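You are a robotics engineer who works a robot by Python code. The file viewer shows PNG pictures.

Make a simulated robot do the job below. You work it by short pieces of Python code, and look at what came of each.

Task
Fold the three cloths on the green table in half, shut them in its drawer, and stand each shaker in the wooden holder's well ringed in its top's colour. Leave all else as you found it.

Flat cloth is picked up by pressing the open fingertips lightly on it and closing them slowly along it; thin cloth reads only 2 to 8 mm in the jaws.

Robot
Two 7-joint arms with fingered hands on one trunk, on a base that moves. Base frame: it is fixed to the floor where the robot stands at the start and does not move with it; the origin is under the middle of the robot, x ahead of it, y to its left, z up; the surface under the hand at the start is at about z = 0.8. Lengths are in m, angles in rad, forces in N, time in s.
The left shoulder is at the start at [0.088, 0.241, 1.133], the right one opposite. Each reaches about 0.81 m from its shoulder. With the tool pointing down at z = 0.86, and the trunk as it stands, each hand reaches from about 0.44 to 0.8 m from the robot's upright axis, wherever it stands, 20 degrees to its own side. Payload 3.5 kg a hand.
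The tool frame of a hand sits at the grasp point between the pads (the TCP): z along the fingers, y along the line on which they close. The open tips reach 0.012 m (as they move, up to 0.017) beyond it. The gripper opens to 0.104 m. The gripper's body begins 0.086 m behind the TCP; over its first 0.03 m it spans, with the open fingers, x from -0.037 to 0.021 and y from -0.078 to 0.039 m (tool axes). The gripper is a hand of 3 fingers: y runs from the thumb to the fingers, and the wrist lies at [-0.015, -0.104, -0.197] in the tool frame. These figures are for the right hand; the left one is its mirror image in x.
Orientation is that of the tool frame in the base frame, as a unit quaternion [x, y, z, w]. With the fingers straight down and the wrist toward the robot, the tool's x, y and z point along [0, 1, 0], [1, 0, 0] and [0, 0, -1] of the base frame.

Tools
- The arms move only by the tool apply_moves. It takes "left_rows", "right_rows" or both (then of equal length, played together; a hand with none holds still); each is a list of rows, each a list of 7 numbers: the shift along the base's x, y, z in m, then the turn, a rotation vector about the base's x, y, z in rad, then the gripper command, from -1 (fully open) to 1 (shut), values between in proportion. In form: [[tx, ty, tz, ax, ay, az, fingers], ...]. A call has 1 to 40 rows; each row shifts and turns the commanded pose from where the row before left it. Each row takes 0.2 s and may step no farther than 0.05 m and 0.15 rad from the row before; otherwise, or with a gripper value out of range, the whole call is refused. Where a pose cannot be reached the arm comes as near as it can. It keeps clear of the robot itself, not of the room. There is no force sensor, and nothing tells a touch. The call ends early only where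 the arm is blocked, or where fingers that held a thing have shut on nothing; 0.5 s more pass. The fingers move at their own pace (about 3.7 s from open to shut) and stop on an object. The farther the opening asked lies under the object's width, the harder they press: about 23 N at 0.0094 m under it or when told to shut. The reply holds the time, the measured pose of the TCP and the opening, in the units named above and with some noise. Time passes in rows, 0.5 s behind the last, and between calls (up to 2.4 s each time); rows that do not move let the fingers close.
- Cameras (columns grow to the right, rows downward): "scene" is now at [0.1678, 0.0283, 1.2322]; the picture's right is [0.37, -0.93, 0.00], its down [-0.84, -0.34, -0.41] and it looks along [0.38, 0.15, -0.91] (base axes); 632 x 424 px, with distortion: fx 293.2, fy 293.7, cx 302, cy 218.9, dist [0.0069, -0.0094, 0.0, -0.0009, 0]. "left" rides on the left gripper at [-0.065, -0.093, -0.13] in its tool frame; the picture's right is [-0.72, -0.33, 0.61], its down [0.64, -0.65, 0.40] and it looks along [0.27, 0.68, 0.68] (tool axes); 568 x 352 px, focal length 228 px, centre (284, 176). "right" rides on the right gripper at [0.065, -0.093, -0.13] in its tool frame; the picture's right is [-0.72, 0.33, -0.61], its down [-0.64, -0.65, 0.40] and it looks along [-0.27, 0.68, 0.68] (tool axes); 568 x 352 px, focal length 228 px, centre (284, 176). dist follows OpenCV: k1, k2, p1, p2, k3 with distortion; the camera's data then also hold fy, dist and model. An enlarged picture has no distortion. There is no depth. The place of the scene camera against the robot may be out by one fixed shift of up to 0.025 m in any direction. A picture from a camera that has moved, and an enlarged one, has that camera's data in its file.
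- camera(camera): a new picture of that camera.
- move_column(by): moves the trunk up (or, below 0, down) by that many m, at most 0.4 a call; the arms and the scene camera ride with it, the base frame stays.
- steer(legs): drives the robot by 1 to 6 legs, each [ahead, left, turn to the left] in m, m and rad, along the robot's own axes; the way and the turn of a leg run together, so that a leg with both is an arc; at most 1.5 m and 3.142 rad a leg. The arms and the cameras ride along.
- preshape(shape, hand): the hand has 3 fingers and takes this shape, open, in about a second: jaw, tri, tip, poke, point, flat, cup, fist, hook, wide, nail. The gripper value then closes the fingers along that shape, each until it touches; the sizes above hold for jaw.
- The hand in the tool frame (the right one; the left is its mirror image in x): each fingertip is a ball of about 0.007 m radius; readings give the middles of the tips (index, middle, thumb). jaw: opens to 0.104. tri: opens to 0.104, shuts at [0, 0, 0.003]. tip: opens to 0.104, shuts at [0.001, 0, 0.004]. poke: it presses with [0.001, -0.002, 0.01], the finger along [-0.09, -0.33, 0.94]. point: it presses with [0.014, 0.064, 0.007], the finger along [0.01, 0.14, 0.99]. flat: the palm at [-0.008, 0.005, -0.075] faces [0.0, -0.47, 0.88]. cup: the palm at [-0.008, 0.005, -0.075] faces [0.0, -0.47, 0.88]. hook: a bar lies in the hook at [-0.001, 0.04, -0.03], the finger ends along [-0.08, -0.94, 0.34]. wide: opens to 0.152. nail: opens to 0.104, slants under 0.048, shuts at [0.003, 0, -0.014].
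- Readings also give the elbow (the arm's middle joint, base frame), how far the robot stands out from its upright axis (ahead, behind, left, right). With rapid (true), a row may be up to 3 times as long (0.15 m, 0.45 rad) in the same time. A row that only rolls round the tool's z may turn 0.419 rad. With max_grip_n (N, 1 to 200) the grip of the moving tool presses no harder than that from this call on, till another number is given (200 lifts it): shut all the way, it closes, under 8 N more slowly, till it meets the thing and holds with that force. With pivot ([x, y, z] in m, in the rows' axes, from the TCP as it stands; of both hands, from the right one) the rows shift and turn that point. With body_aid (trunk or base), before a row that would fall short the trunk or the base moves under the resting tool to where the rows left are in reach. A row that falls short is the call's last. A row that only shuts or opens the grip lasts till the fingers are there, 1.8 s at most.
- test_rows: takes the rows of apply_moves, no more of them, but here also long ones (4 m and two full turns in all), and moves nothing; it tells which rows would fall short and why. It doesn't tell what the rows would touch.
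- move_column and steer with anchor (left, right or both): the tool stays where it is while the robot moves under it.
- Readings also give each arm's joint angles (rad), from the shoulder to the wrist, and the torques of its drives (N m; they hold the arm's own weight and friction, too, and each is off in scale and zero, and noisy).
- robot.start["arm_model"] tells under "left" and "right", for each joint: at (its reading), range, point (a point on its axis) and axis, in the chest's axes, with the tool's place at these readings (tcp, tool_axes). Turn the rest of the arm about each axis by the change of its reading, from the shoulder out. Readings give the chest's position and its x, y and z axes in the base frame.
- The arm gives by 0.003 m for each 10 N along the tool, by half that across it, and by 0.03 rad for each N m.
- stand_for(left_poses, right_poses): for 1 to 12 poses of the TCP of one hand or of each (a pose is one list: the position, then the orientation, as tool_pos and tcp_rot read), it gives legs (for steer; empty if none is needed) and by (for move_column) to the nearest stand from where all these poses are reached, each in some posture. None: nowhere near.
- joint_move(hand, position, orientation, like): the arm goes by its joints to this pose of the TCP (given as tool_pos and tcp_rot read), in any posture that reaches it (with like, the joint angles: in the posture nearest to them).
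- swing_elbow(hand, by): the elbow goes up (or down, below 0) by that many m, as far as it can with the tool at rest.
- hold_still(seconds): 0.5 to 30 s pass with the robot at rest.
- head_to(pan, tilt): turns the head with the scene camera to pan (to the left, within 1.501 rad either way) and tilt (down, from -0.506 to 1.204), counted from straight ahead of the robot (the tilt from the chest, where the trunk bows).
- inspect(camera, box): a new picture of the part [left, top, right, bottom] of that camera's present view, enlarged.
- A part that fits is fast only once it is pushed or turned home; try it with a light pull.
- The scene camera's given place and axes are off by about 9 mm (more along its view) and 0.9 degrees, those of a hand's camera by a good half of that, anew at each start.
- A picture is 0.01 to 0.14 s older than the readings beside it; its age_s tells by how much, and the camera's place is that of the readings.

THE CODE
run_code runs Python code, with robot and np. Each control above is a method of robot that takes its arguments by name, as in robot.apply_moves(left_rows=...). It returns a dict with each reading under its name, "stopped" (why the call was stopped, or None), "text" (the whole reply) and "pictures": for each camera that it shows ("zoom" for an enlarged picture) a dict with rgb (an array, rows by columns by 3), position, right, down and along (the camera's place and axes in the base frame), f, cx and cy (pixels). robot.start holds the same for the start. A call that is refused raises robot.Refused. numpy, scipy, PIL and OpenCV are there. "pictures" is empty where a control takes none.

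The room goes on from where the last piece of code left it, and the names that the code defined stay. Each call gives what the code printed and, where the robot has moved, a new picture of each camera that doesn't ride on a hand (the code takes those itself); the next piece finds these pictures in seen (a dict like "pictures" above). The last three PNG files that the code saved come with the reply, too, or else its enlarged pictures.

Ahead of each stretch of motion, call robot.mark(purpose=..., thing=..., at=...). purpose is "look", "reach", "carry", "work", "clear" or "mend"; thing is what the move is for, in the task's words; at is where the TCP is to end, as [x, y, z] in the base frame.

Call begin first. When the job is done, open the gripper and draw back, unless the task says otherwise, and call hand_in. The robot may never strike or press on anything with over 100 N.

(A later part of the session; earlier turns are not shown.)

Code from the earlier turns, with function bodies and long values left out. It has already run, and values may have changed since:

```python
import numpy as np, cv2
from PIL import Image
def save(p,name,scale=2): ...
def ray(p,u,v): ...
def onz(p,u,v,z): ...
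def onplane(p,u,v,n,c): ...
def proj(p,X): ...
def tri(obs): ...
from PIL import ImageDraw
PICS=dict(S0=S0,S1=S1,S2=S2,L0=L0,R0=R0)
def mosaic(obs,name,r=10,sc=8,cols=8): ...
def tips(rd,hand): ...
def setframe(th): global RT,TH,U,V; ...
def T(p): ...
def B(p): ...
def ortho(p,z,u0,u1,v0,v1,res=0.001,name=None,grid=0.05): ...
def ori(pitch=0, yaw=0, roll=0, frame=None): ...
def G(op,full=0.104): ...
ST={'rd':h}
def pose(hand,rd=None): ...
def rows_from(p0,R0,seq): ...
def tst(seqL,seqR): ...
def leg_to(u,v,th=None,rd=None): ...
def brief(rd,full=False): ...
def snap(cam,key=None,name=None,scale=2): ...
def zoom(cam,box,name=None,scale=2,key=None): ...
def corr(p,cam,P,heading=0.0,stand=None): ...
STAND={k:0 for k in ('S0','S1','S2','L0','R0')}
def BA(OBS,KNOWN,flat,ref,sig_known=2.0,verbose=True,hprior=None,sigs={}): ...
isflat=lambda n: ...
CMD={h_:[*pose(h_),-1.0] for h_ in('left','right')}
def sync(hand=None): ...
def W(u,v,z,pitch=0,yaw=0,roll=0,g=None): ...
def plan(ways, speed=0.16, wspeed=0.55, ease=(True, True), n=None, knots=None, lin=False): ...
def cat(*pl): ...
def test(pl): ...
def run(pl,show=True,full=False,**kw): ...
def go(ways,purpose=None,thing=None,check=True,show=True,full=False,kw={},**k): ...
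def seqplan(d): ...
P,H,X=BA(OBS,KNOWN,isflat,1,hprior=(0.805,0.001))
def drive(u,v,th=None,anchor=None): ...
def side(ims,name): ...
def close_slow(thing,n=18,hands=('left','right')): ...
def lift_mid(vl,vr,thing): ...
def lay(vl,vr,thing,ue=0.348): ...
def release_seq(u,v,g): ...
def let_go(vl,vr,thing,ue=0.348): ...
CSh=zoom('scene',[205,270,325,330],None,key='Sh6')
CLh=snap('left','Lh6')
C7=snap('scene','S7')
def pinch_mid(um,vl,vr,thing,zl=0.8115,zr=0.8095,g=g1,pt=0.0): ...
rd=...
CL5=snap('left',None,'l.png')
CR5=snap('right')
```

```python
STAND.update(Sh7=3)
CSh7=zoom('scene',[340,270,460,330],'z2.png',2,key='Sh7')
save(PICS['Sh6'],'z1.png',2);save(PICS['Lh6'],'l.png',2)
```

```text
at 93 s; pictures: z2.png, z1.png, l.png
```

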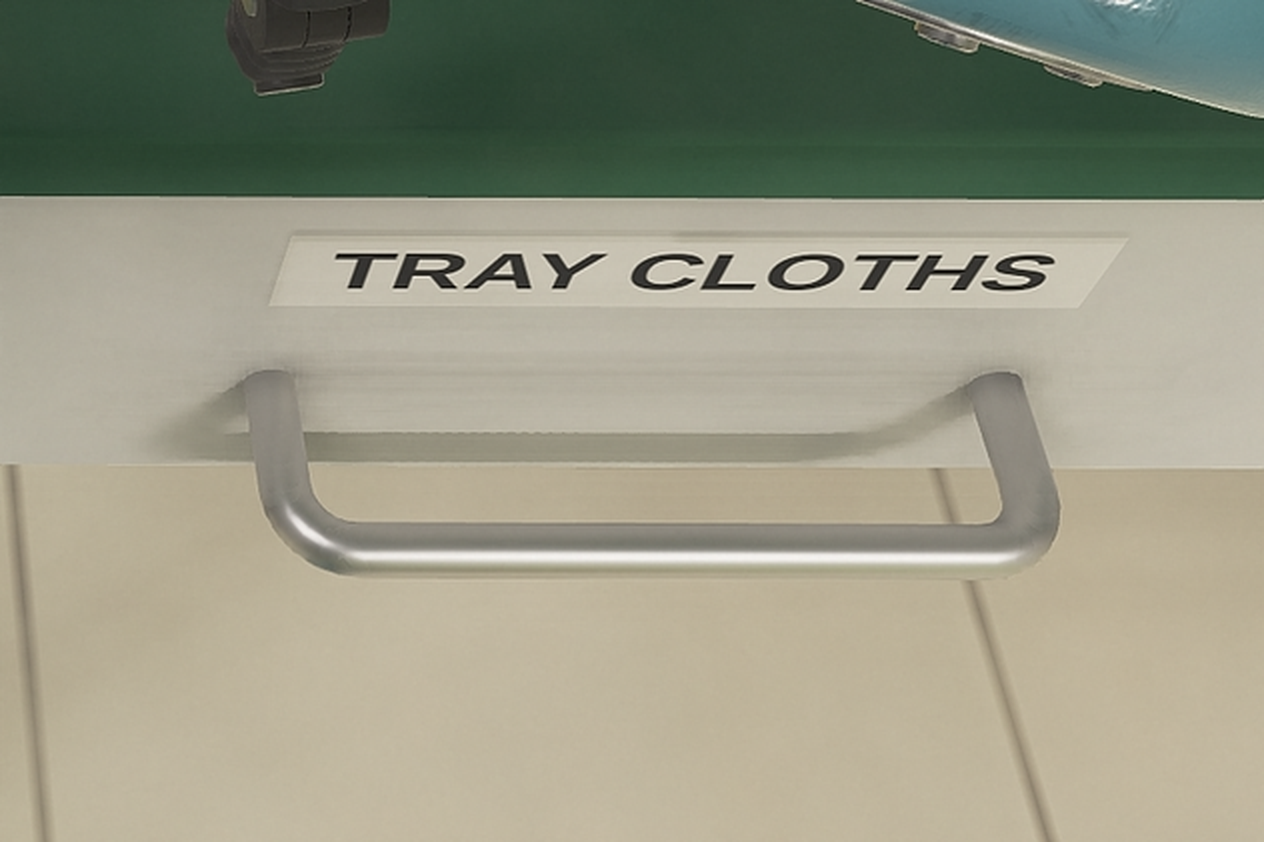

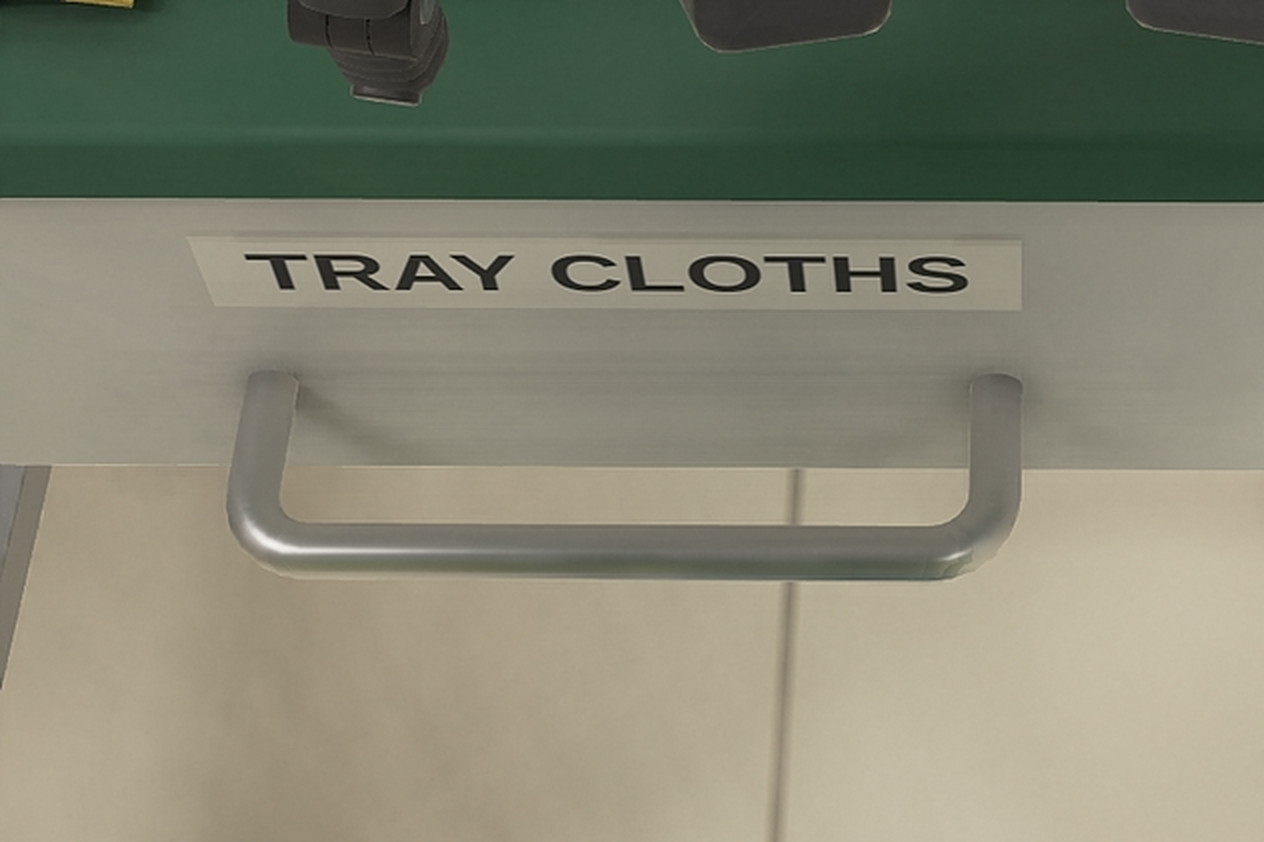

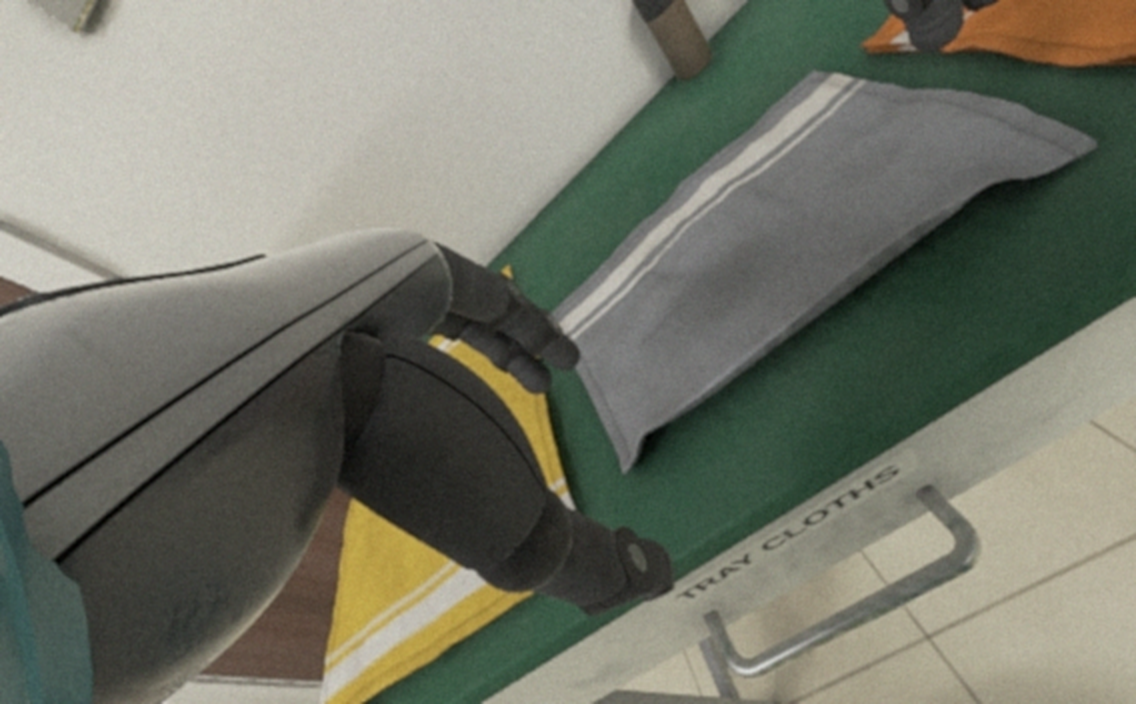

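```python
def t2(obs):
    X_,r=tri([(c,u/2-0.25,v/2-0.25) for c,u,v in obs]);return T(X_),r
print('rootL',t2([(CSh7,268,382),(CSh,273,384),(CLh,711,618)]),t2([(CSh7,268,382),(CSh,273,384)]))
print('rootR',t2([(CSh7,998,385),(CSh,996,387),(CLh,926,492)]),t2([(CSh7,998,385),(CSh,996,387)]))
print('labelTL',t2([(CSh7,291,236),(CSh,187,237)]),'labelBR',t2([(CSh7,1080,309),(CSh,1022,311)]))
zr=t2([(CSh7,268,382),(CSh,273,384),(CLh,711,618)])[0][2]
print('bar',T(onz(CSh7,650/2,550/2,zr)),T(onz(CSh,600/2,552/2,zr)),T(onz(CLh,850/2,620/2,zr)))
print('bar dia',T(onz(CSh7,650/2,523/2,zr))-T(onz(CSh7,650/2,577/2,zr)))
uf=t2([(CSh7,268,382),(CSh,273,384),(CLh,711,618)])[0][0]
for n,(c,u,v) in dict(bottom=(CSh7,600,466),top=(CSh7,600,197)).items(): print(n,T(onplane(c,u/2,v/2,U,uf)))
print('front L bottom',T(onplane(C7,263,303,U,uf)),'R',T(onplane(C7,527,305,U,uf)))
print('table edge',T(onz(CSh7,300,140/2,0.8)))
# reach tests as if standing at (ub,vb)
x,y,hd=ST['rd']['robot x, y, heading'];ub0,vb0=T([x,y,0])[:2]
def virt(ub,vb,way): return [(p+B([ub0-ub,vb0-vb,0]),R,0 if g is None else g) for p,R,g in way]
for ub in(-0.30,-0.36):
  for pt in(55,70):
    w=[W(0.20,0.38,0.80,30),W(0.19,0.331,0.72,pt),W(0.265,0.331,0.70,pt),W(0.15,0.331,0.70,pt),W(0.05,0.331,0.70,pt),W(-0.02,0.331,0.70,pt),W(-0.06,0.331,0.72,pt)]
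    print(ub,pt,tst(None,virt(ub,0.53,w))['text'].split('\nright fingertips')[0])
```

```text
rootL (array([0.2902, 0.4031, 0.6986]), [0.0019, 0.0008, 0.0028]) (array([0.2917, 0.4036, 0.6986]), [0.0005, 0.0005])
rootR (array([0.2901, 0.262 , 0.7003]), [0.002, 0.0017, 0.0036]) (array([0.291 , 0.2636, 0.7008]), [0.0004, 0.0004])
labelTL (array([0.2912, 0.4087, 0.7555]), [0.0004, 0.0004]) labelBR (array([0.291 , 0.2586, 0.731 ]), [0.0004, 0.0004])
bar [0.2587 0.337  0.6986] [0.2576 0.3368 0.6986] [0.2548 0.3307 0.6986]
bar dia [ 0.0105 -0.0023  0.    ]
bottom [0.2902 0.3322 0.6675]
top [0.2902 0.3574 0.7723]
front L bottom [0.2902 0.6144 0.6677] R [0.2902 0.056  0.666 ]
table edge [0.2848 0.3652 0.8   ]
-0.3 55 every row is in reach
-0.3 70 every row is in reach
-0.36 55 every row is in reach
-0.36 70 every row is in reach
at 93 s; pictures: scene
```

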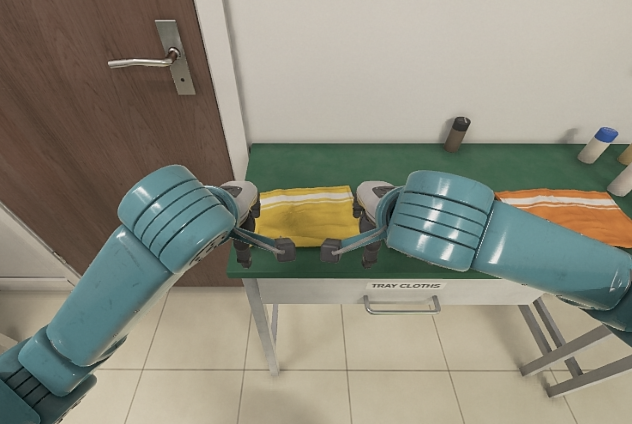

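```python
for ub,vb,vp,vd in((-0.32,0.47,0.523,0.43),(-0.32,0.15,0.253,0.25),(-0.32,0.12,-0.015,0.23)):
    def ww(sg):
        s_=0.088*sg
        return [W(0.36,vp+s_,0.86),W(0.36,vp+s_,0.812),W(0.34,vp+s_,0.96),W(0.2,vd+s_,0.95),W(0.06,vd+s_,0.86,10),W(0.13,vd+s_,0.76,0),W(0.2,vd+s_,0.69,0),W(0.2,vd+s_,0.80,0),W(0.12,vd+s_,0.72,10)]
    print(ub,vb,tst(virt(ub,vb,ww(1)),virt(ub,vb,ww(-1)))['text'].split('\nleft fingertips')[0])
for vb in (0.47,):
    w=[W(0.20,0.36,0.80,30),W(0.19,0.333,0.72,62),W(0.265,0.333,0.70,62),W(0.15,0.333,0.70,62),W(0.05,0.333,0.70,62),W(-0.01,0.333,0.70,62),W(-0.05,0.333,0.72,62),W(-0.04,0.34,0.82,50),W(0.2,0.38,0.87,10)]
    print(tst(None,virt(-0.32,vb,w))['text'].split('\nright fingertips')[0])
```

```text
-0.32 0.47 right hand would fall short: row 5 (row 5: joint 4 at its end (1 is at the shoulder); short by 0.047 m and 0.052 rad; another posture of the arm reaches the last pose; with body_aid the robot looks for a place from which the rows are in reach)
-0.32 0.15 left hand would fall short: row 5, 6 (row 5: joint 4 at its end (1 is at the shoulder); short by 0.067 m and 0.087 rad; another posture of the arm reaches the last pose; with body_aid the robot looks for a place from which the rows are in reach)
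right hand would fall short: row 5 (row 5: the arm would meet the robot's body; short by 0.007 m and 0.0 rad; another posture of the arm reaches the last pose; with body_aid the robot looks for a place from which the rows are in reach)
-0.32 0.12 left hand would fall short: row 5, 6 (row 5: joint 4 at its end (1 is at the shoulder); short by 0.068 m and 0.087 rad; another posture of the arm reaches the last pose; with body_aid the robot looks for a place from which the rows are in reach)
right hand would fall short: row 5 (row 5: the arm would meet the robot's body; short by 0.007 m and 0.0 rad; another posture of the arm reaches the last pose; with body_aid the robot looks for a place from which the rows are in reach)
right hand would fall short: row 8, 9 (row 8: the arm would meet the robot's body; short by 0.024 m and 0.052 rad; another posture of the arm reaches the last pose; with body_aid the robot looks for a place from which the rows are in reach)
at 93 s; pictures: scene
```

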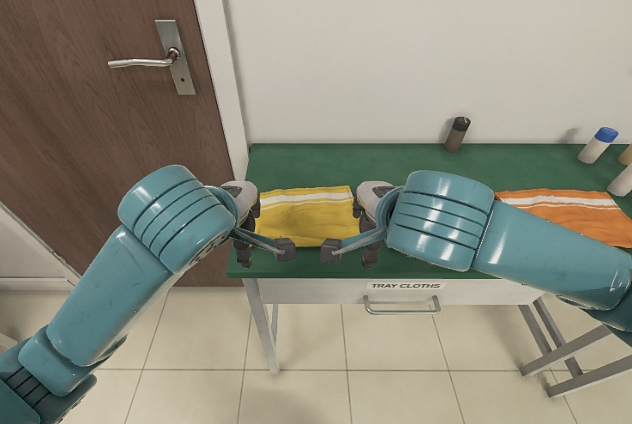

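```python
for ub,vb,vp,vd in((-0.385,0.49,0.523,0.43),(-0.385,0.25,0.253,0.25),(-0.385,0.1,-0.015,0.23),(-0.385,0.0,-0.015,0.0)):
    def ww(sg):
        s_=0.088*sg
        return [W(0.36,vp+s_,0.86),W(0.365,vp+s_,0.812),W(0.32,vp+s_,0.96),W(0.2,vd+s_,0.95),W(0.06,vd+s_,0.86,10),W(0.13,vd+s_,0.76,0),W(0.2,vd+s_,0.69,0),W(0.2,vd+s_,0.80,0),W(0.12,vd+s_,0.72,10)]
    print(ub,vb,tst(virt(ub,vb,ww(1)),virt(ub,vb,ww(-1)))['text'].split('\nleft fingertips')[0])
for vb in (0.49,):
  for pt in (62,):
    w=[W(0.20,0.36,0.80,30),W(0.19,0.333,0.72,pt),W(0.267,0.333,0.70,pt),W(0.15,0.333,0.70,pt),W(0.05,0.333,0.70,pt),W(-0.01,0.333,0.70,pt),W(-0.04,0.333,0.72,pt),W(-0.03,0.34,0.80,55),W(0.05,0.36,0.86,35),W(0.2,0.38,0.87,10)]
    print(tst(None,virt(-0.385,vb,w))['text'].split('\nright fingertips')[0])
```

```text
-0.385 0.49 right hand would fall short: row 2 (row 2: the arm is stretched; short by 0.043 m and 0.0 rad; another posture of the arm reaches the last pose; with body_aid the robot looks for a place from which the rows are in reach)
-0.385 0.25 left hand would fall short: row 2 (row 2: the arm is stretched; short by 0.017 m and 0.0 rad; another posture of the arm reaches the last pose; with body_aid the robot looks for a place from which the rows are in reach)
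right hand would fall short: row 2 (row 2: the arm is stretched; short by 0.012 m and 0.0 rad; another posture of the arm reaches the last pose; with body_aid the robot looks for a place from which the rows are in reach)
-0.385 0.1 left hand would fall short: row 1, 2, 3 (row 1: the arm is stretched; short by 0.029 m and 0.017 rad; another posture of the arm reaches the last pose; with body_aid the robot looks for a place from which the rows are in reach)
-0.385 0.0 left hand would fall short: row 2 (row 2: the arm is stretched; short by 0.033 m and 0.0 rad; another posture of the arm reaches the last pose; with body_aid the robot looks for a place from which the rows are in reach)
every row is in reach
at 93 s; pictures: scene
```

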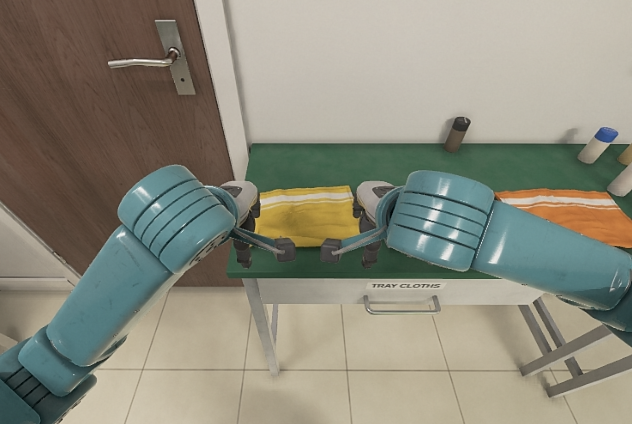

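```python
for ub,vb in ((-0.34,0.52),):
  for pt in (62,70):
    w=[W(0.20,0.36,0.80,30),W(0.19,0.333,0.72,pt),W(0.267,0.333,0.70,pt),W(0.15,0.333,0.70,pt),W(0.05,0.333,0.70,pt),W(-0.01,0.333,0.70,pt),W(-0.035,0.333,0.71,pt),W(-0.025,0.333,0.80,pt),W(0.05,0.35,0.85,pt-10),W(0.2,0.40,0.87,20),W(0.36,0.435,0.86,0),W(0.365,0.435,0.81,0)]
    print(tst(None,virt(ub,vb,w))['text'].split('\nright fingertips')[0])
print(tst(virt(-0.34,0.52,[W(0.36,0.61,0.86,0),W(0.365,0.61,0.81,0)]),None)['text'].split('\nleft fingertips')[0])
```

```text
every row is in reach
every row is in reach
every row is in reach
at 93 s; pictures: scene
```

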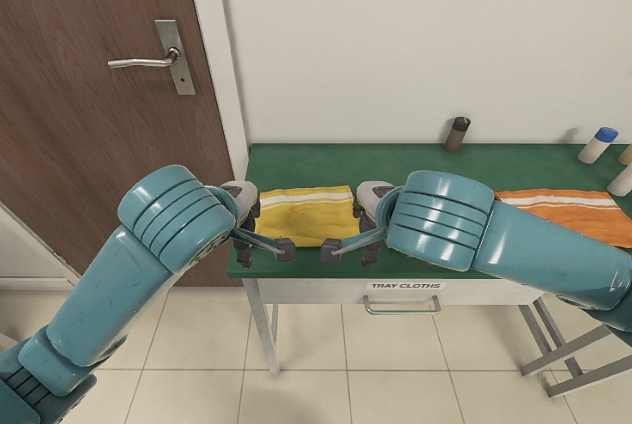

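```python
robot.mark(purpose='reach',thing='drawer',at=B([0.138,0.42,0.886]).tolist())
rd=drive(-0.338,0.52)
gh=G(0.032)
rd=go(dict(right=[W(0.17,0.365,0.79,40,g=gh),W(0.222,0.333,0.712,68,g=gh)]),'reach','drawer',wspeed=0.6,full=True)
STAND.update(S8=4,R8=4,L8=4)
C8=snap('scene','S8');CR8=snap('right','R8','r.png');CL8=snap('left','L8','l.png')
def overlay(c,pts,name,scale=2,color='red'):
    im=Image.fromarray(c['rgb']).resize((c['rgb'].shape[1]*scale,c['rgb'].shape[0]*scale),Image.LANCZOS);d=ImageDraw.Draw(im)
    for x,y in proj(c,np.array(pts)):
        x=(x+.5)*scale;y=(y+.5)*scale;d.ellipse([x-2,y-2,x+2,y+2],outline=color)
    im.save(name)
bar=[B([0.257,v,0.699]) for v in np.linspace(0.263,0.403,15)]+[B([u,v,0.699]) for u in (0.27,0.28,0.29) for v in(0.263,0.403)]
overlay(CR8,bar,'r.png');overlay(CL8,bar,'l.png')
```

```text
t 94.2 stopped None base uv [-0.3344  0.5206] hd-TH 0.0040 chest [-0.2661  0.5165  1.1362] out [0.55, 0.24, 0.36, 0.44]
  left [0.1447 0.5968 0.8867] yaw,roll,pitch [-0.7 -0.   6.9] open 0.0753 elbow [-0.072   0.8092  0.89  ] q [0.747, 0.239, -0.77, 2.234, 0.026, -1.909, 0.799] tq [12.76, -1.62, 4.72, 3.66, -0.48, 0.67, 0.0]
  right [0.1437 0.4156 0.8864] yaw,roll,pitch [-0.4  0.   7.1] open 0.0742 elbow [-0.0261  0.142   0.974 ] q [1.093, 0.546, -1.119, 2.271, 0.36, -1.813, 1.255] tq [9.25, 0.0, 4.83, 2.03, -0.84, 0.35, 0.07]
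TEST 11 rows: every row is in reach
t 96.9 stopped None base uv [-0.335   0.5206] hd-TH 0.0040 chest [-0.2667  0.5165  1.1366] out [0.58, 0.24, 0.36, 0.43]
  left [0.1444 0.5965 0.8866] yaw,roll,pitch [-0.7 -0.   6.9] open 0.0753 elbow [-0.0729  0.8088  0.891 ] q [0.745, 0.239, -0.77, 2.232, 0.026, -1.908, 0.799] tq [12.24, -0.86, 4.68, 3.74, -0.46, 0.69, -0.01]
     tips [[-0.006, 0.045, 0.0039], [0.0112, 0.044, 0.0037], [-0.0005, -0.0459, 0.0031]] [0.1895 0.59   0.8882 0.1886 0.6072 0.8882 0.0992 0.5966 0.878 ]
  right [0.2217 0.3332 0.712 ] yaw,roll,pitch [ 0.2 -0.1 68. ] open 0.0316 elbow [-0.1172  0.1566  0.886 ] q [0.668, 0.497, -1.518, 1.213, -1.449, -1.356, 2.41] tq [7.22, 1.44, 3.55, 2.69, -0.62, -0.64, 0.04]
     tips [[0.0063, 0.0236, 0.0042], [-0.0111, 0.0232, 0.0035], [0.0002, -0.0238, 0.0031]] [0.2344 0.3396 0.7323 0.2337 0.3222 0.7322 0.2157 0.3334 0.6888]
at 97 s; pictures: scene, r.png, l.png
```

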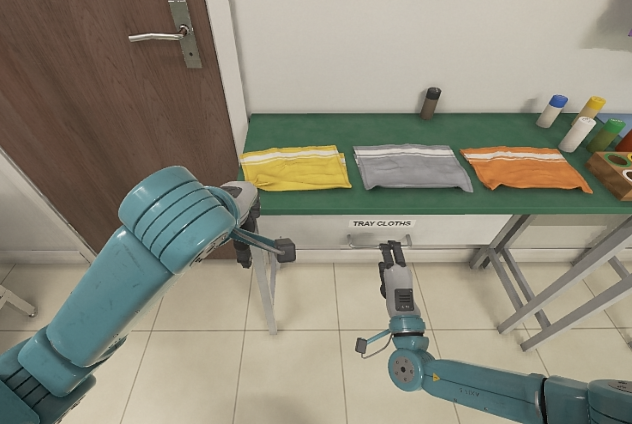

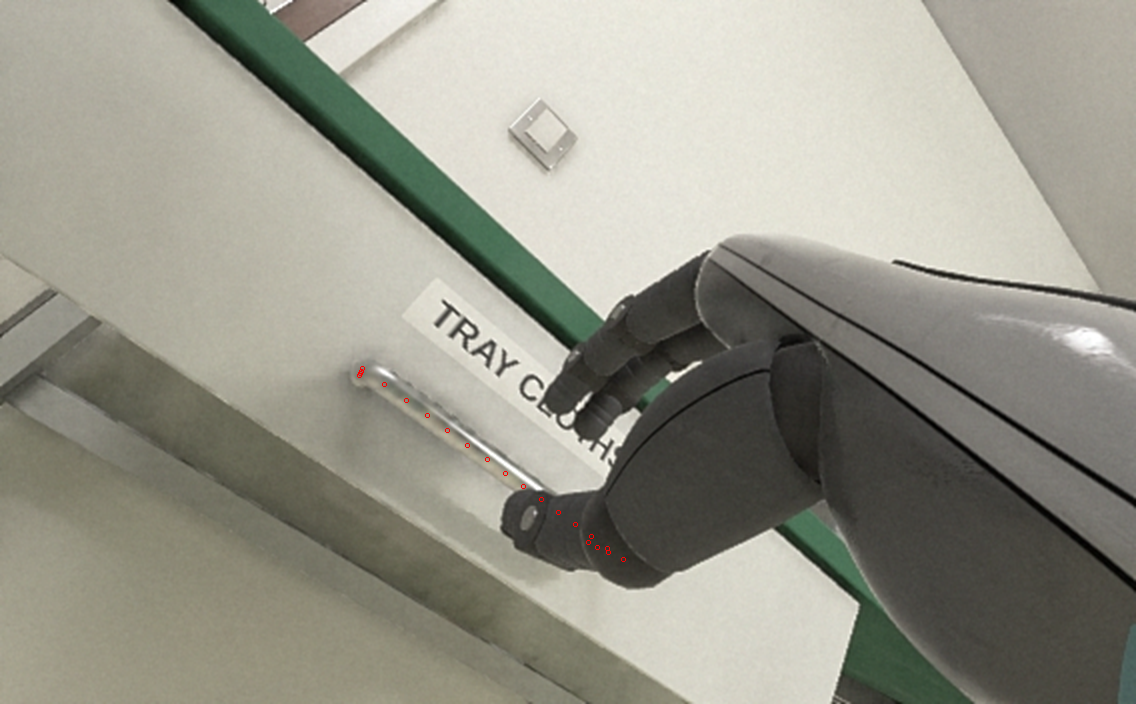

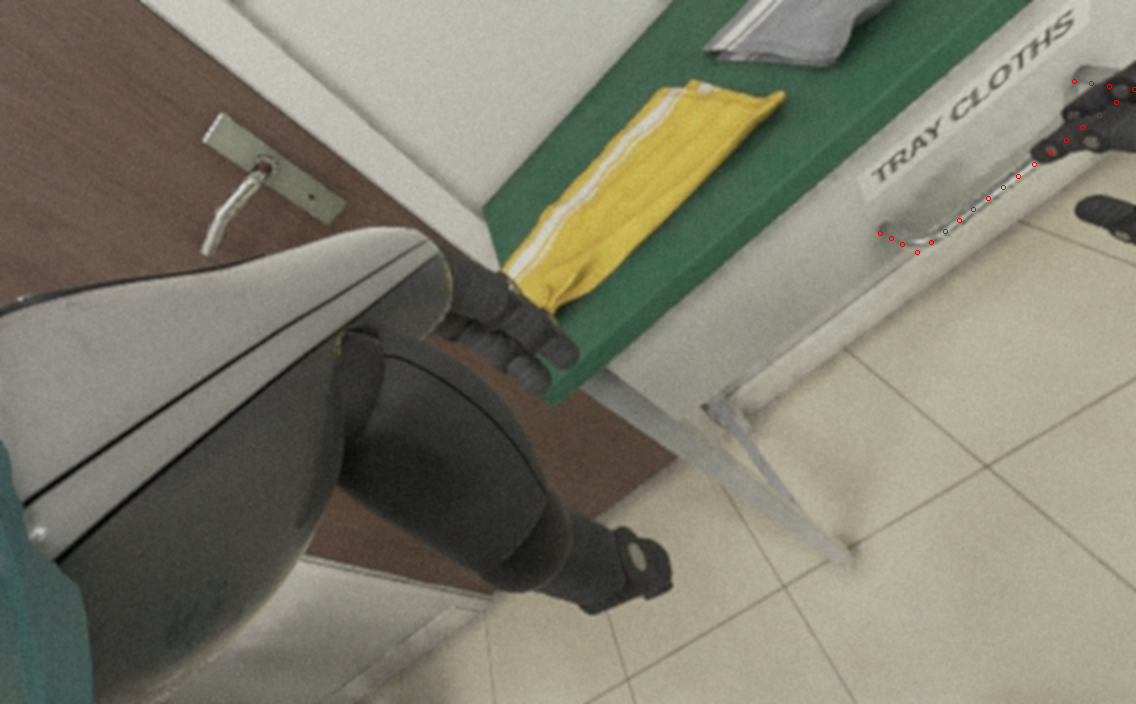

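```python
for u,v in((103,321),(690,700),(45,375),(590,700),(0,255)): print((u,v),T(onz(CR8,u/2,v/2,0.672)),T(onplane(CR8,u/2,v/2,U,0.29)))
zb=0.700;pt=68;dep=0.008
ug=0.257+dep*np.sin(np.radians(pt));zg=zb-dep*np.cos(np.radians(pt))
pl=plan(dict(right=[W(ug,0.333,zg,pt)]),speed=0.06)
pl=seqplan({'right':pl['right'][1]+[W(ug,0.333,zg,pt,g=1)]*6})
robot.mark(purpose='reach',thing='drawer',at=B([ug,0.333,zg]).tolist())
if test(pl): rd=run(pl,full=True)
zoom('right',[200,140,380,290],'z1.png',1.5)
```

```text
(103, 321) [0.1664 0.4332 0.672 ] [0.29   0.4811 0.662 ]
(690, 700) [0.1752 0.2835 0.672 ] [0.29   0.1584 0.6635]
(45, 375) [0.1123 0.4118 0.672 ] [0.29   0.4795 0.6384]
(590, 700) [0.1129 0.3627 0.672 ] [0.29   0.2184 0.6391]
(0, 255) [0.1649 0.4475 0.672 ] [0.29   0.516  0.6617]
TEST 12 rows: every row is in reach
t 100.7 stopped None base uv [-0.335   0.5206] hd-TH 0.0040 chest [-0.266   0.5164  1.1365] out [0.62, 0.24, 0.36, 0.39]
  left [0.1449 0.5966 0.8863] yaw,roll,pitch [-0.7 -0.   6.9] open 0.0753 elbow [-0.0729  0.8088  0.891 ] q [0.745, 0.239, -0.77, 2.232, 0.026, -1.908, 0.799] tq [12.65, -1.12, 4.6, 3.69, -0.44, 0.64, 0.01]
     tips [[-0.006, 0.045, 0.0039], [0.0112, 0.044, 0.0037], [-0.0005, -0.0459, 0.0031]] [0.19   0.5901 0.8879 0.1891 0.6073 0.8879 0.0997 0.5967 0.8777]
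  right [0.2661 0.3329 0.6959] yaw,roll,pitch [ 0.2  0.1 67.8] open 0.0 elbow [-0.0963  0.1945  0.883 ] q [0.728, 0.367, -1.506, 0.927, -1.459, -1.283, 2.56] tq [7.28, 0.85, 2.64, 2.36, -1.06, -1.33, 0.11]
     tips [[0.0061, 0.0036, 0.004], [-0.0104, 0.0002, 0.0024], [0.0005, -0.0052, 0.0027]] [0.2712 0.339  0.6977 0.2685 0.3225 0.6952 0.2667 0.3334 0.6901]
at 101 s; pictures: scene, z1.png
```

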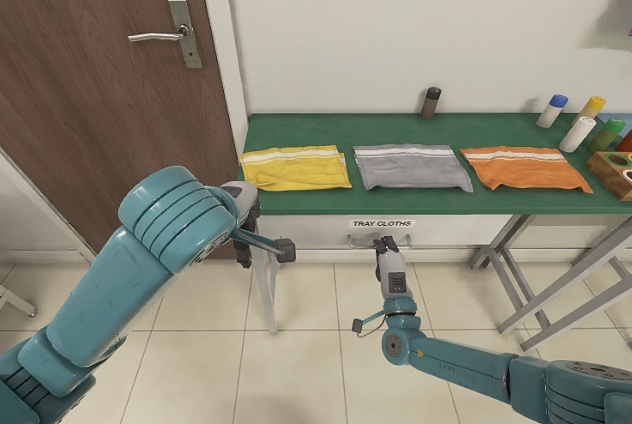

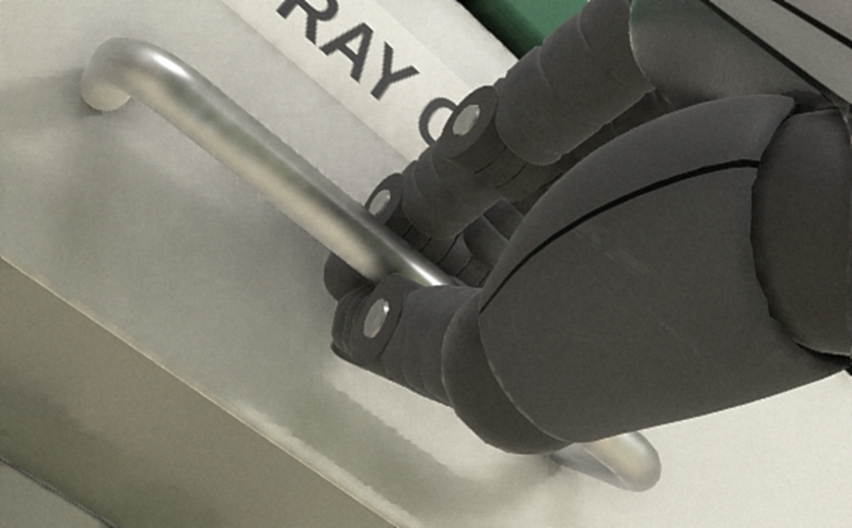

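```python
rd=go(dict(right=[W(ug-0.17,0.333,zg,pt)]),'work','drawer',speed=0.09,full=True)
print('lag',T(pose('right')[0])-T(CMD['right'][0]))
zoom('scene',[230,170,560,390],'z.png',2);snap('left',None,'l.png');snap('right',None,'r.png')
```

```text
TEST 12 rows: every row is in reach
t 103.5 stopped None base uv [-0.335   0.5206] hd-TH 0.0040 chest [-0.2661  0.5163  1.1366] out [0.55, 0.24, 0.36, 0.45]
  left [0.1448 0.5965 0.8861] yaw,roll,pitch [-0.7 -0.   6.9] open 0.0753 elbow [-0.0729  0.8088  0.89  ] q [0.745, 0.239, -0.77, 2.232, 0.026, -1.908, 0.799] tq [12.67, -1.32, 4.5, 3.85, -0.46, 0.56, 0.01]
     tips [[-0.006, 0.045, 0.0039], [0.0112, 0.044, 0.0037], [-0.0005, -0.0459, 0.0031]] [0.1899 0.59   0.8877 0.1891 0.6072 0.8877 0.0996 0.5965 0.8775]
  right [0.097  0.3327 0.6963] yaw,roll,pitch [ 0.1 -0.  67.8] open 0.0 elbow [-0.1779  0.1303  0.876 ] q [0.456, 0.595, -1.58, 1.428, -1.566, -1.574, 2.309] tq [2.0, 1.47, 1.01, 3.83, -1.85, -0.9, 0.1]
     tips [[0.0061, 0.0036, 0.004], [-0.0091, 0.0005, 0.0021], [0.0007, -0.0049, 0.0023]] [0.102  0.3388 0.6981 0.0991 0.3236 0.696  0.0973 0.3334 0.6909]
lag [ 0.0026 -0.0003 -0.0007]
at 104 s; pictures: scene, z.png, l.png, r.png
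```

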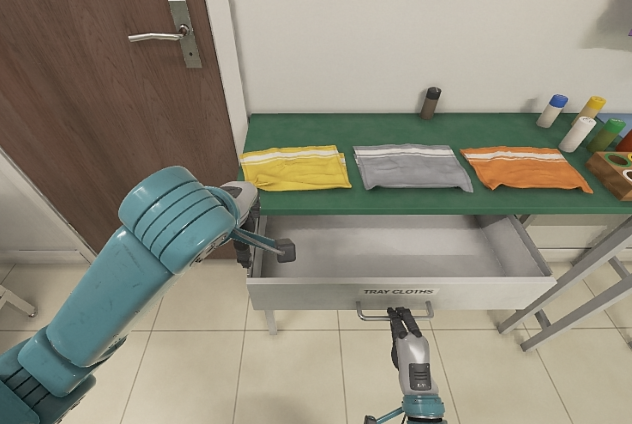

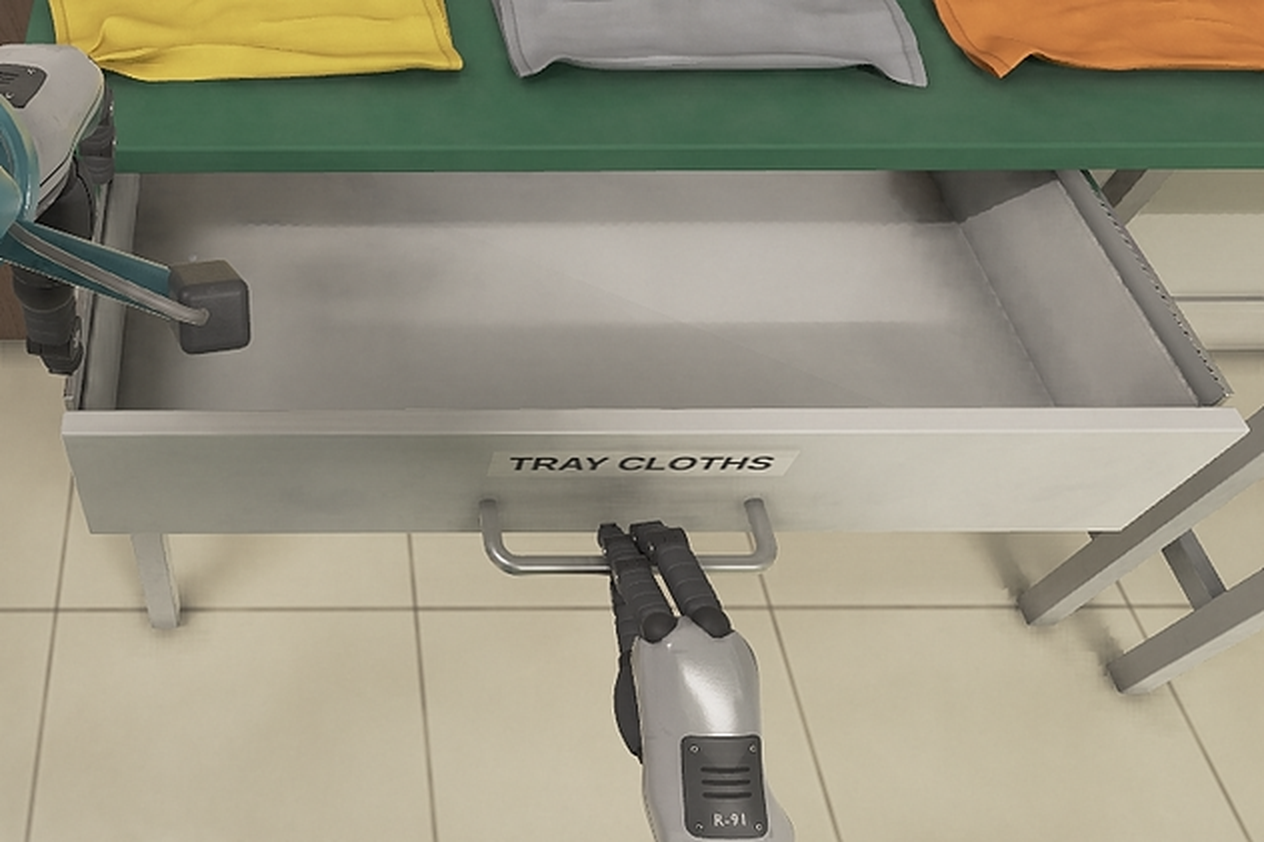

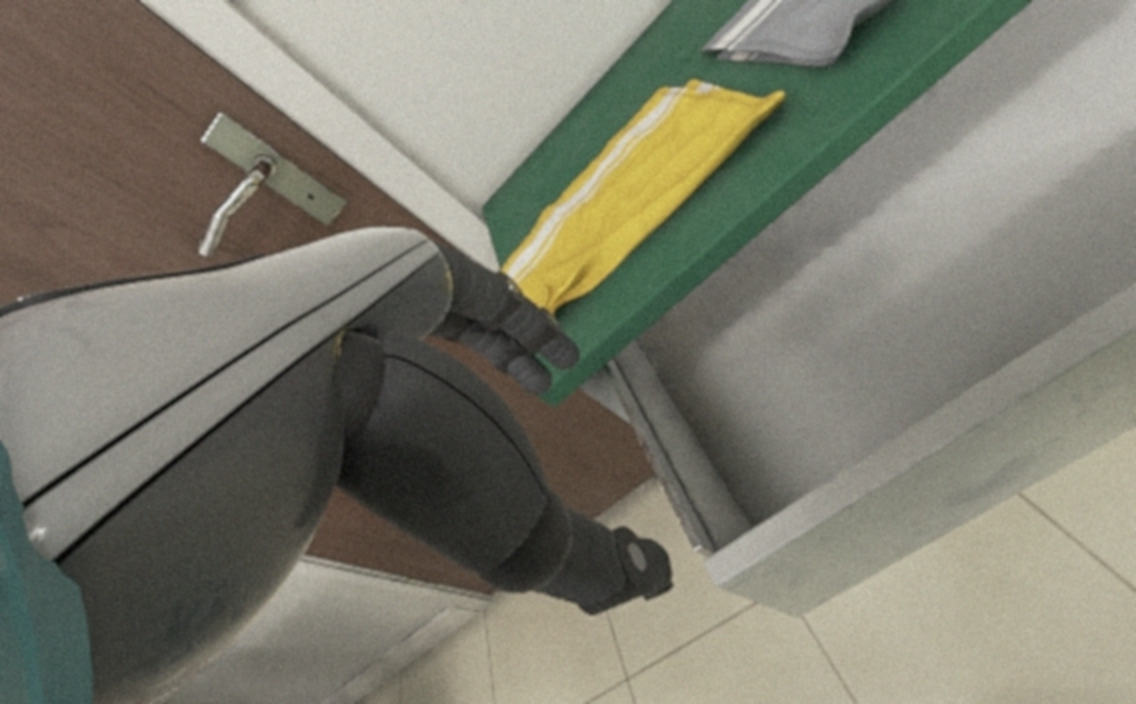

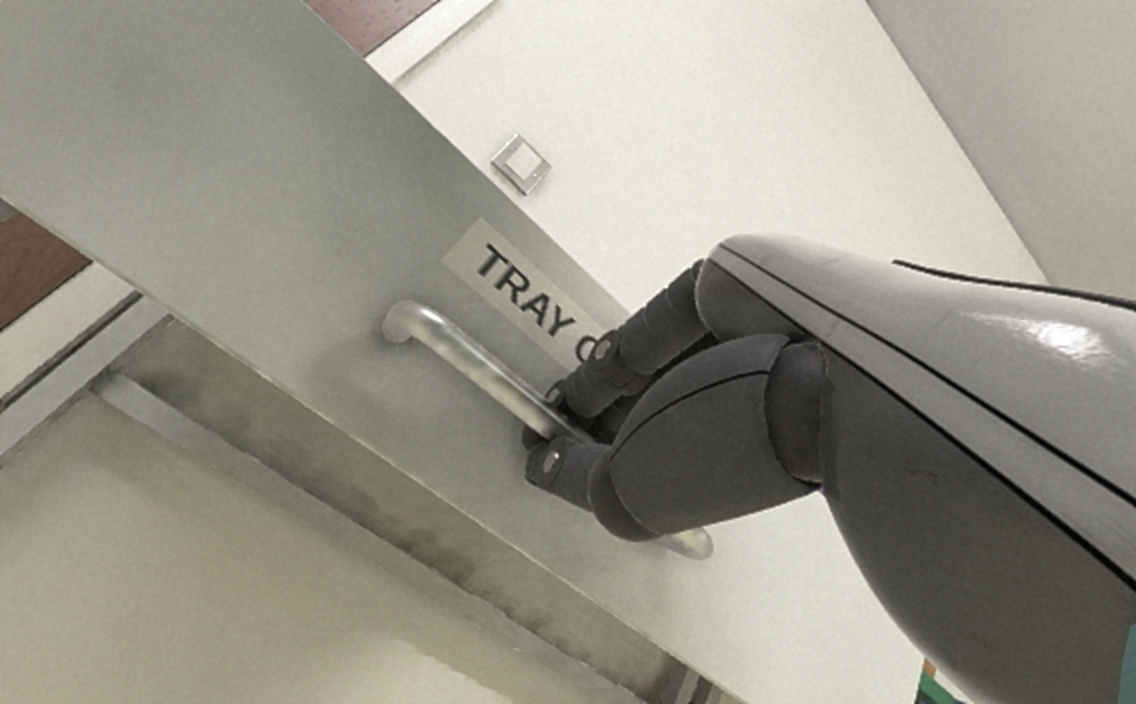

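```python
ext=0.17
robot.mark(purpose='work',thing='drawer',at=B([ug-0.27,0.333,zg]).tolist())
for step in (0.02,0.02,0.018,0.016,0.016,0.015):
    ext+=step
    rd=go(dict(right=[W(ug-ext,0.333,zg,pt)]),check=False,show=False,n=2)
    lag=T(pose('right')[0])-T(CMD['right'][0]);print(round(ext,3),lag,rd['right_joint torques'],rd['right_opening'],rd['stopped'])
    if lag[0]>0.0055 or rd['stopped'] or rd['right_opening']>0.003: break
brief(rd,True)
Zd=zoom('scene',[210,180,610,424],'z.png',2);CLd=snap('left',None,'l.png')
```

```text
0.19 [ 0.0024 -0.0002 -0.0007] [1.19, 1.37, 0.72, 4.25, -1.94, -0.87, 0.08] 0.0 None
0.21 [ 0.0021  0.0002 -0.0008] [1.04, 1.23, 0.5, 4.31, -2.04, -0.68, 0.24] 0.0 None
0.228 [ 0.0026  0.0002 -0.0008] [0.09, 1.14, 0.24, 4.18, -1.92, -0.8, 0.12] 0.0 None
0.244 [ 0.0029  0.0001 -0.0008] [-0.09, 1.7, 0.28, 3.85, -1.98, -0.9, 0.2] 0.0 None
0.26 [ 0.0024  0.0001 -0.0008] [-0.48, 1.71, -0.02, 4.2, -1.93, -0.84, 0.17] 0.0 None
0.275 [ 0.0031  0.0001 -0.0008] [-1.24, 2.0, -0.07, 3.86, -1.97, -0.95, 0.24] 0.0 None
t 108.3 stopped None base uv [-0.335   0.5206] hd-TH 0.0040 chest [-0.2661  0.5163  1.1364] out [0.55, 0.24, 0.36, 0.46]
  left [0.1447 0.5965 0.8862] yaw,roll,pitch [-0.7 -0.   6.9] open 0.0753 elbow [-0.0729  0.8088  0.89  ] q [0.745, 0.239, -0.77, 2.232, 0.026, -1.908, 0.799] tq [12.77, -1.19, 4.55, 3.95, -0.48, 0.61, 0.01]
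     tips [[-0.006, 0.045, 0.0039], [0.0112, 0.044, 0.0037], [-0.0005, -0.0459, 0.0031]] [0.1898 0.5899 0.8878 0.189  0.6071 0.8878 0.0995 0.5965 0.8776]
  right [-0.0074  0.3331  0.6962] yaw,roll,pitch [ 0.1 -0.1 67.9] open 0.0 elbow [-0.2246  0.1211  0.873 ] q [0.288, 0.63, -1.66, 1.517, -1.695, -1.761, 2.238] tq [-1.24, 2.0, -0.07, 3.86, -1.97, -0.95, 0.24]
     tips [[0.0063, 0.0023, 0.0047], [-0.0085, -0.0012, 0.0027], [-0.0006, -0.0044, 0.0026]] [-0.0022  0.3394  0.6966 -0.0054  0.3246  0.6941 -0.0067  0.3325  0.6911]
at 108 s; pictures: scene, z.png, l.png
```

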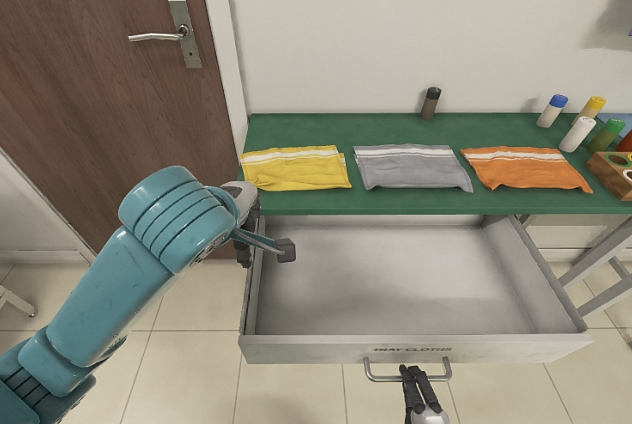

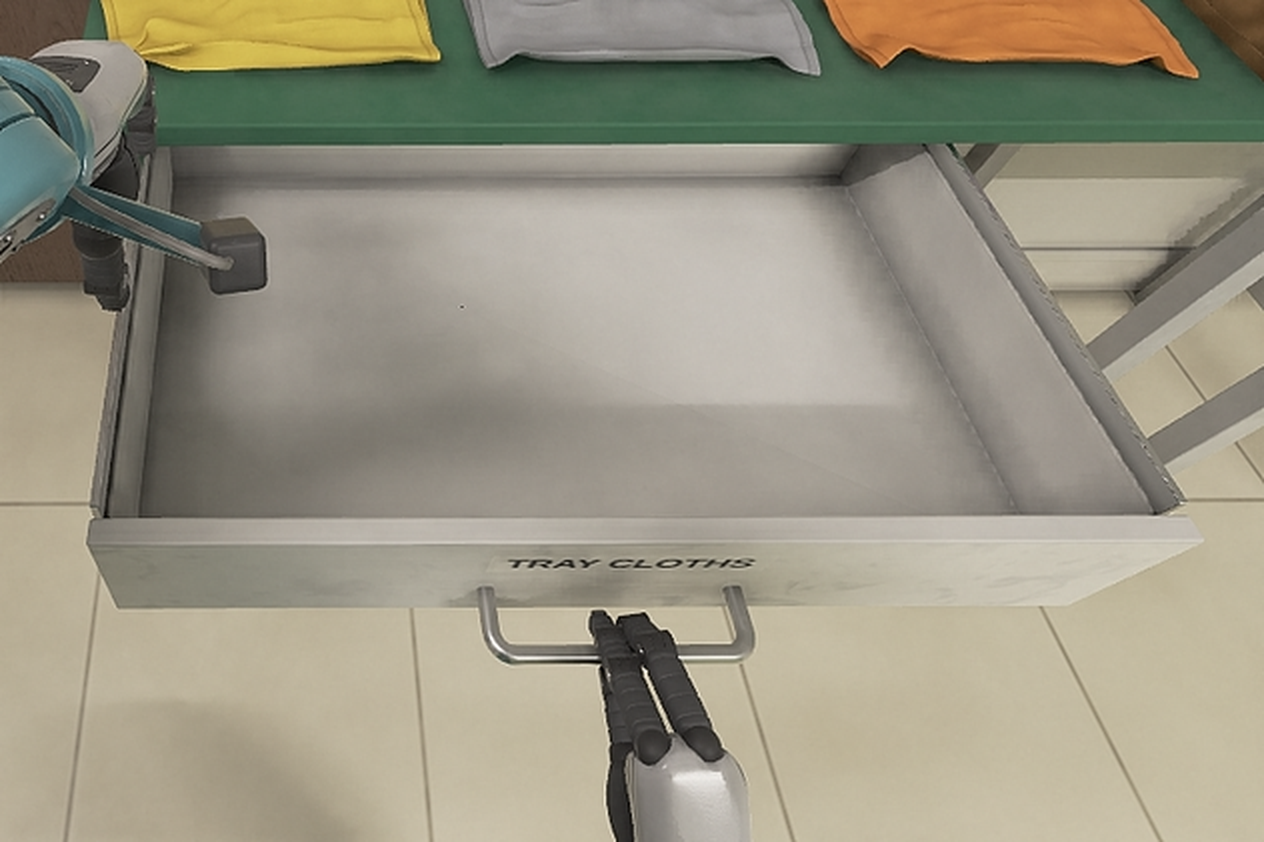

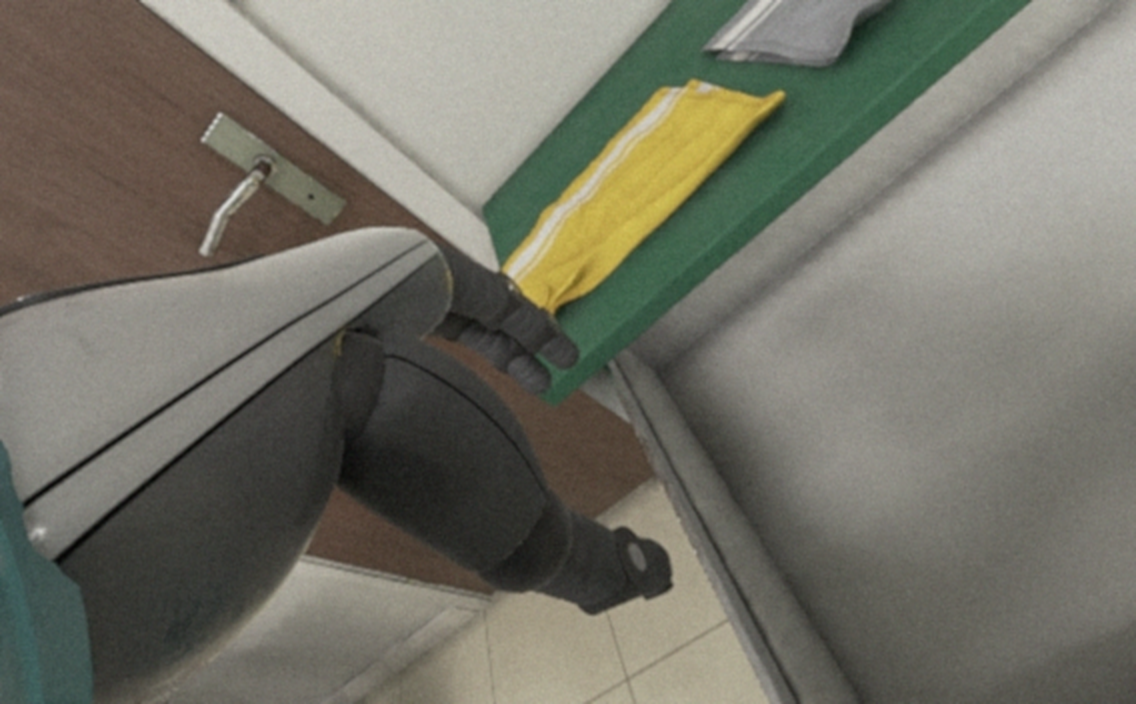

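```python
print('floor BL',t2([(Zd,172,186),(CLd,662,378)]))
print('front top inner L',t2([(Zd,91,519),]*1+[(CLd,800,704)])) if 0 else None
for zf in(0.675,0.68,0.685):
    print(zf,[T(onz(Zd,u/2,v/2,zf))[:2] for u,v in((172,186),(845,184),(1017,513),(142,515))])
print('front top',[T(onz(Zd,u/2,v/2,0.772))[:2] for u,v in((91,519),(87,546),(1187,517),(1203,539))])
print('side top',[T(onz(Zd,u/2,v/2,0.755))[:2] for u,v in((1153,513),(925,146),(107,515))])
C9=snap('scene')
Zy=zoom('scene',[230,130,480,210],'z1.png',2)
ortho(Zy,0.81,0.28,0.56,0.08,0.72,res=0.00052,grid=0.02,name='o.png')
```

```text
floor BL (array([0.4093, 0.6223, 0.5891]), [0.0021, 0.0021])
0.675 [array([0.3353, 0.6093]), array([0.337 , 0.0578]), array([0.069 , 0.0595]), array([0.0678, 0.6059])]
0.68 [array([0.3311, 0.6085]), array([0.3329, 0.0618]), array([0.0671, 0.0634]), array([0.066 , 0.6052])]
0.685 [array([0.3269, 0.6077]), array([0.3287, 0.0657]), array([0.0653, 0.0674]), array([0.0641, 0.6044])]
front top [array([0.0299, 0.6169]), array([0.0163, 0.617 ]), array([0.0309, 0.0496]), array([0.0198, 0.0488])]
side top [array([0.0392, 0.0499]), array([0.3062, 0.0483]), array([0.0382, 0.6122])]
at 108 s; pictures: z1.png, o.png
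```

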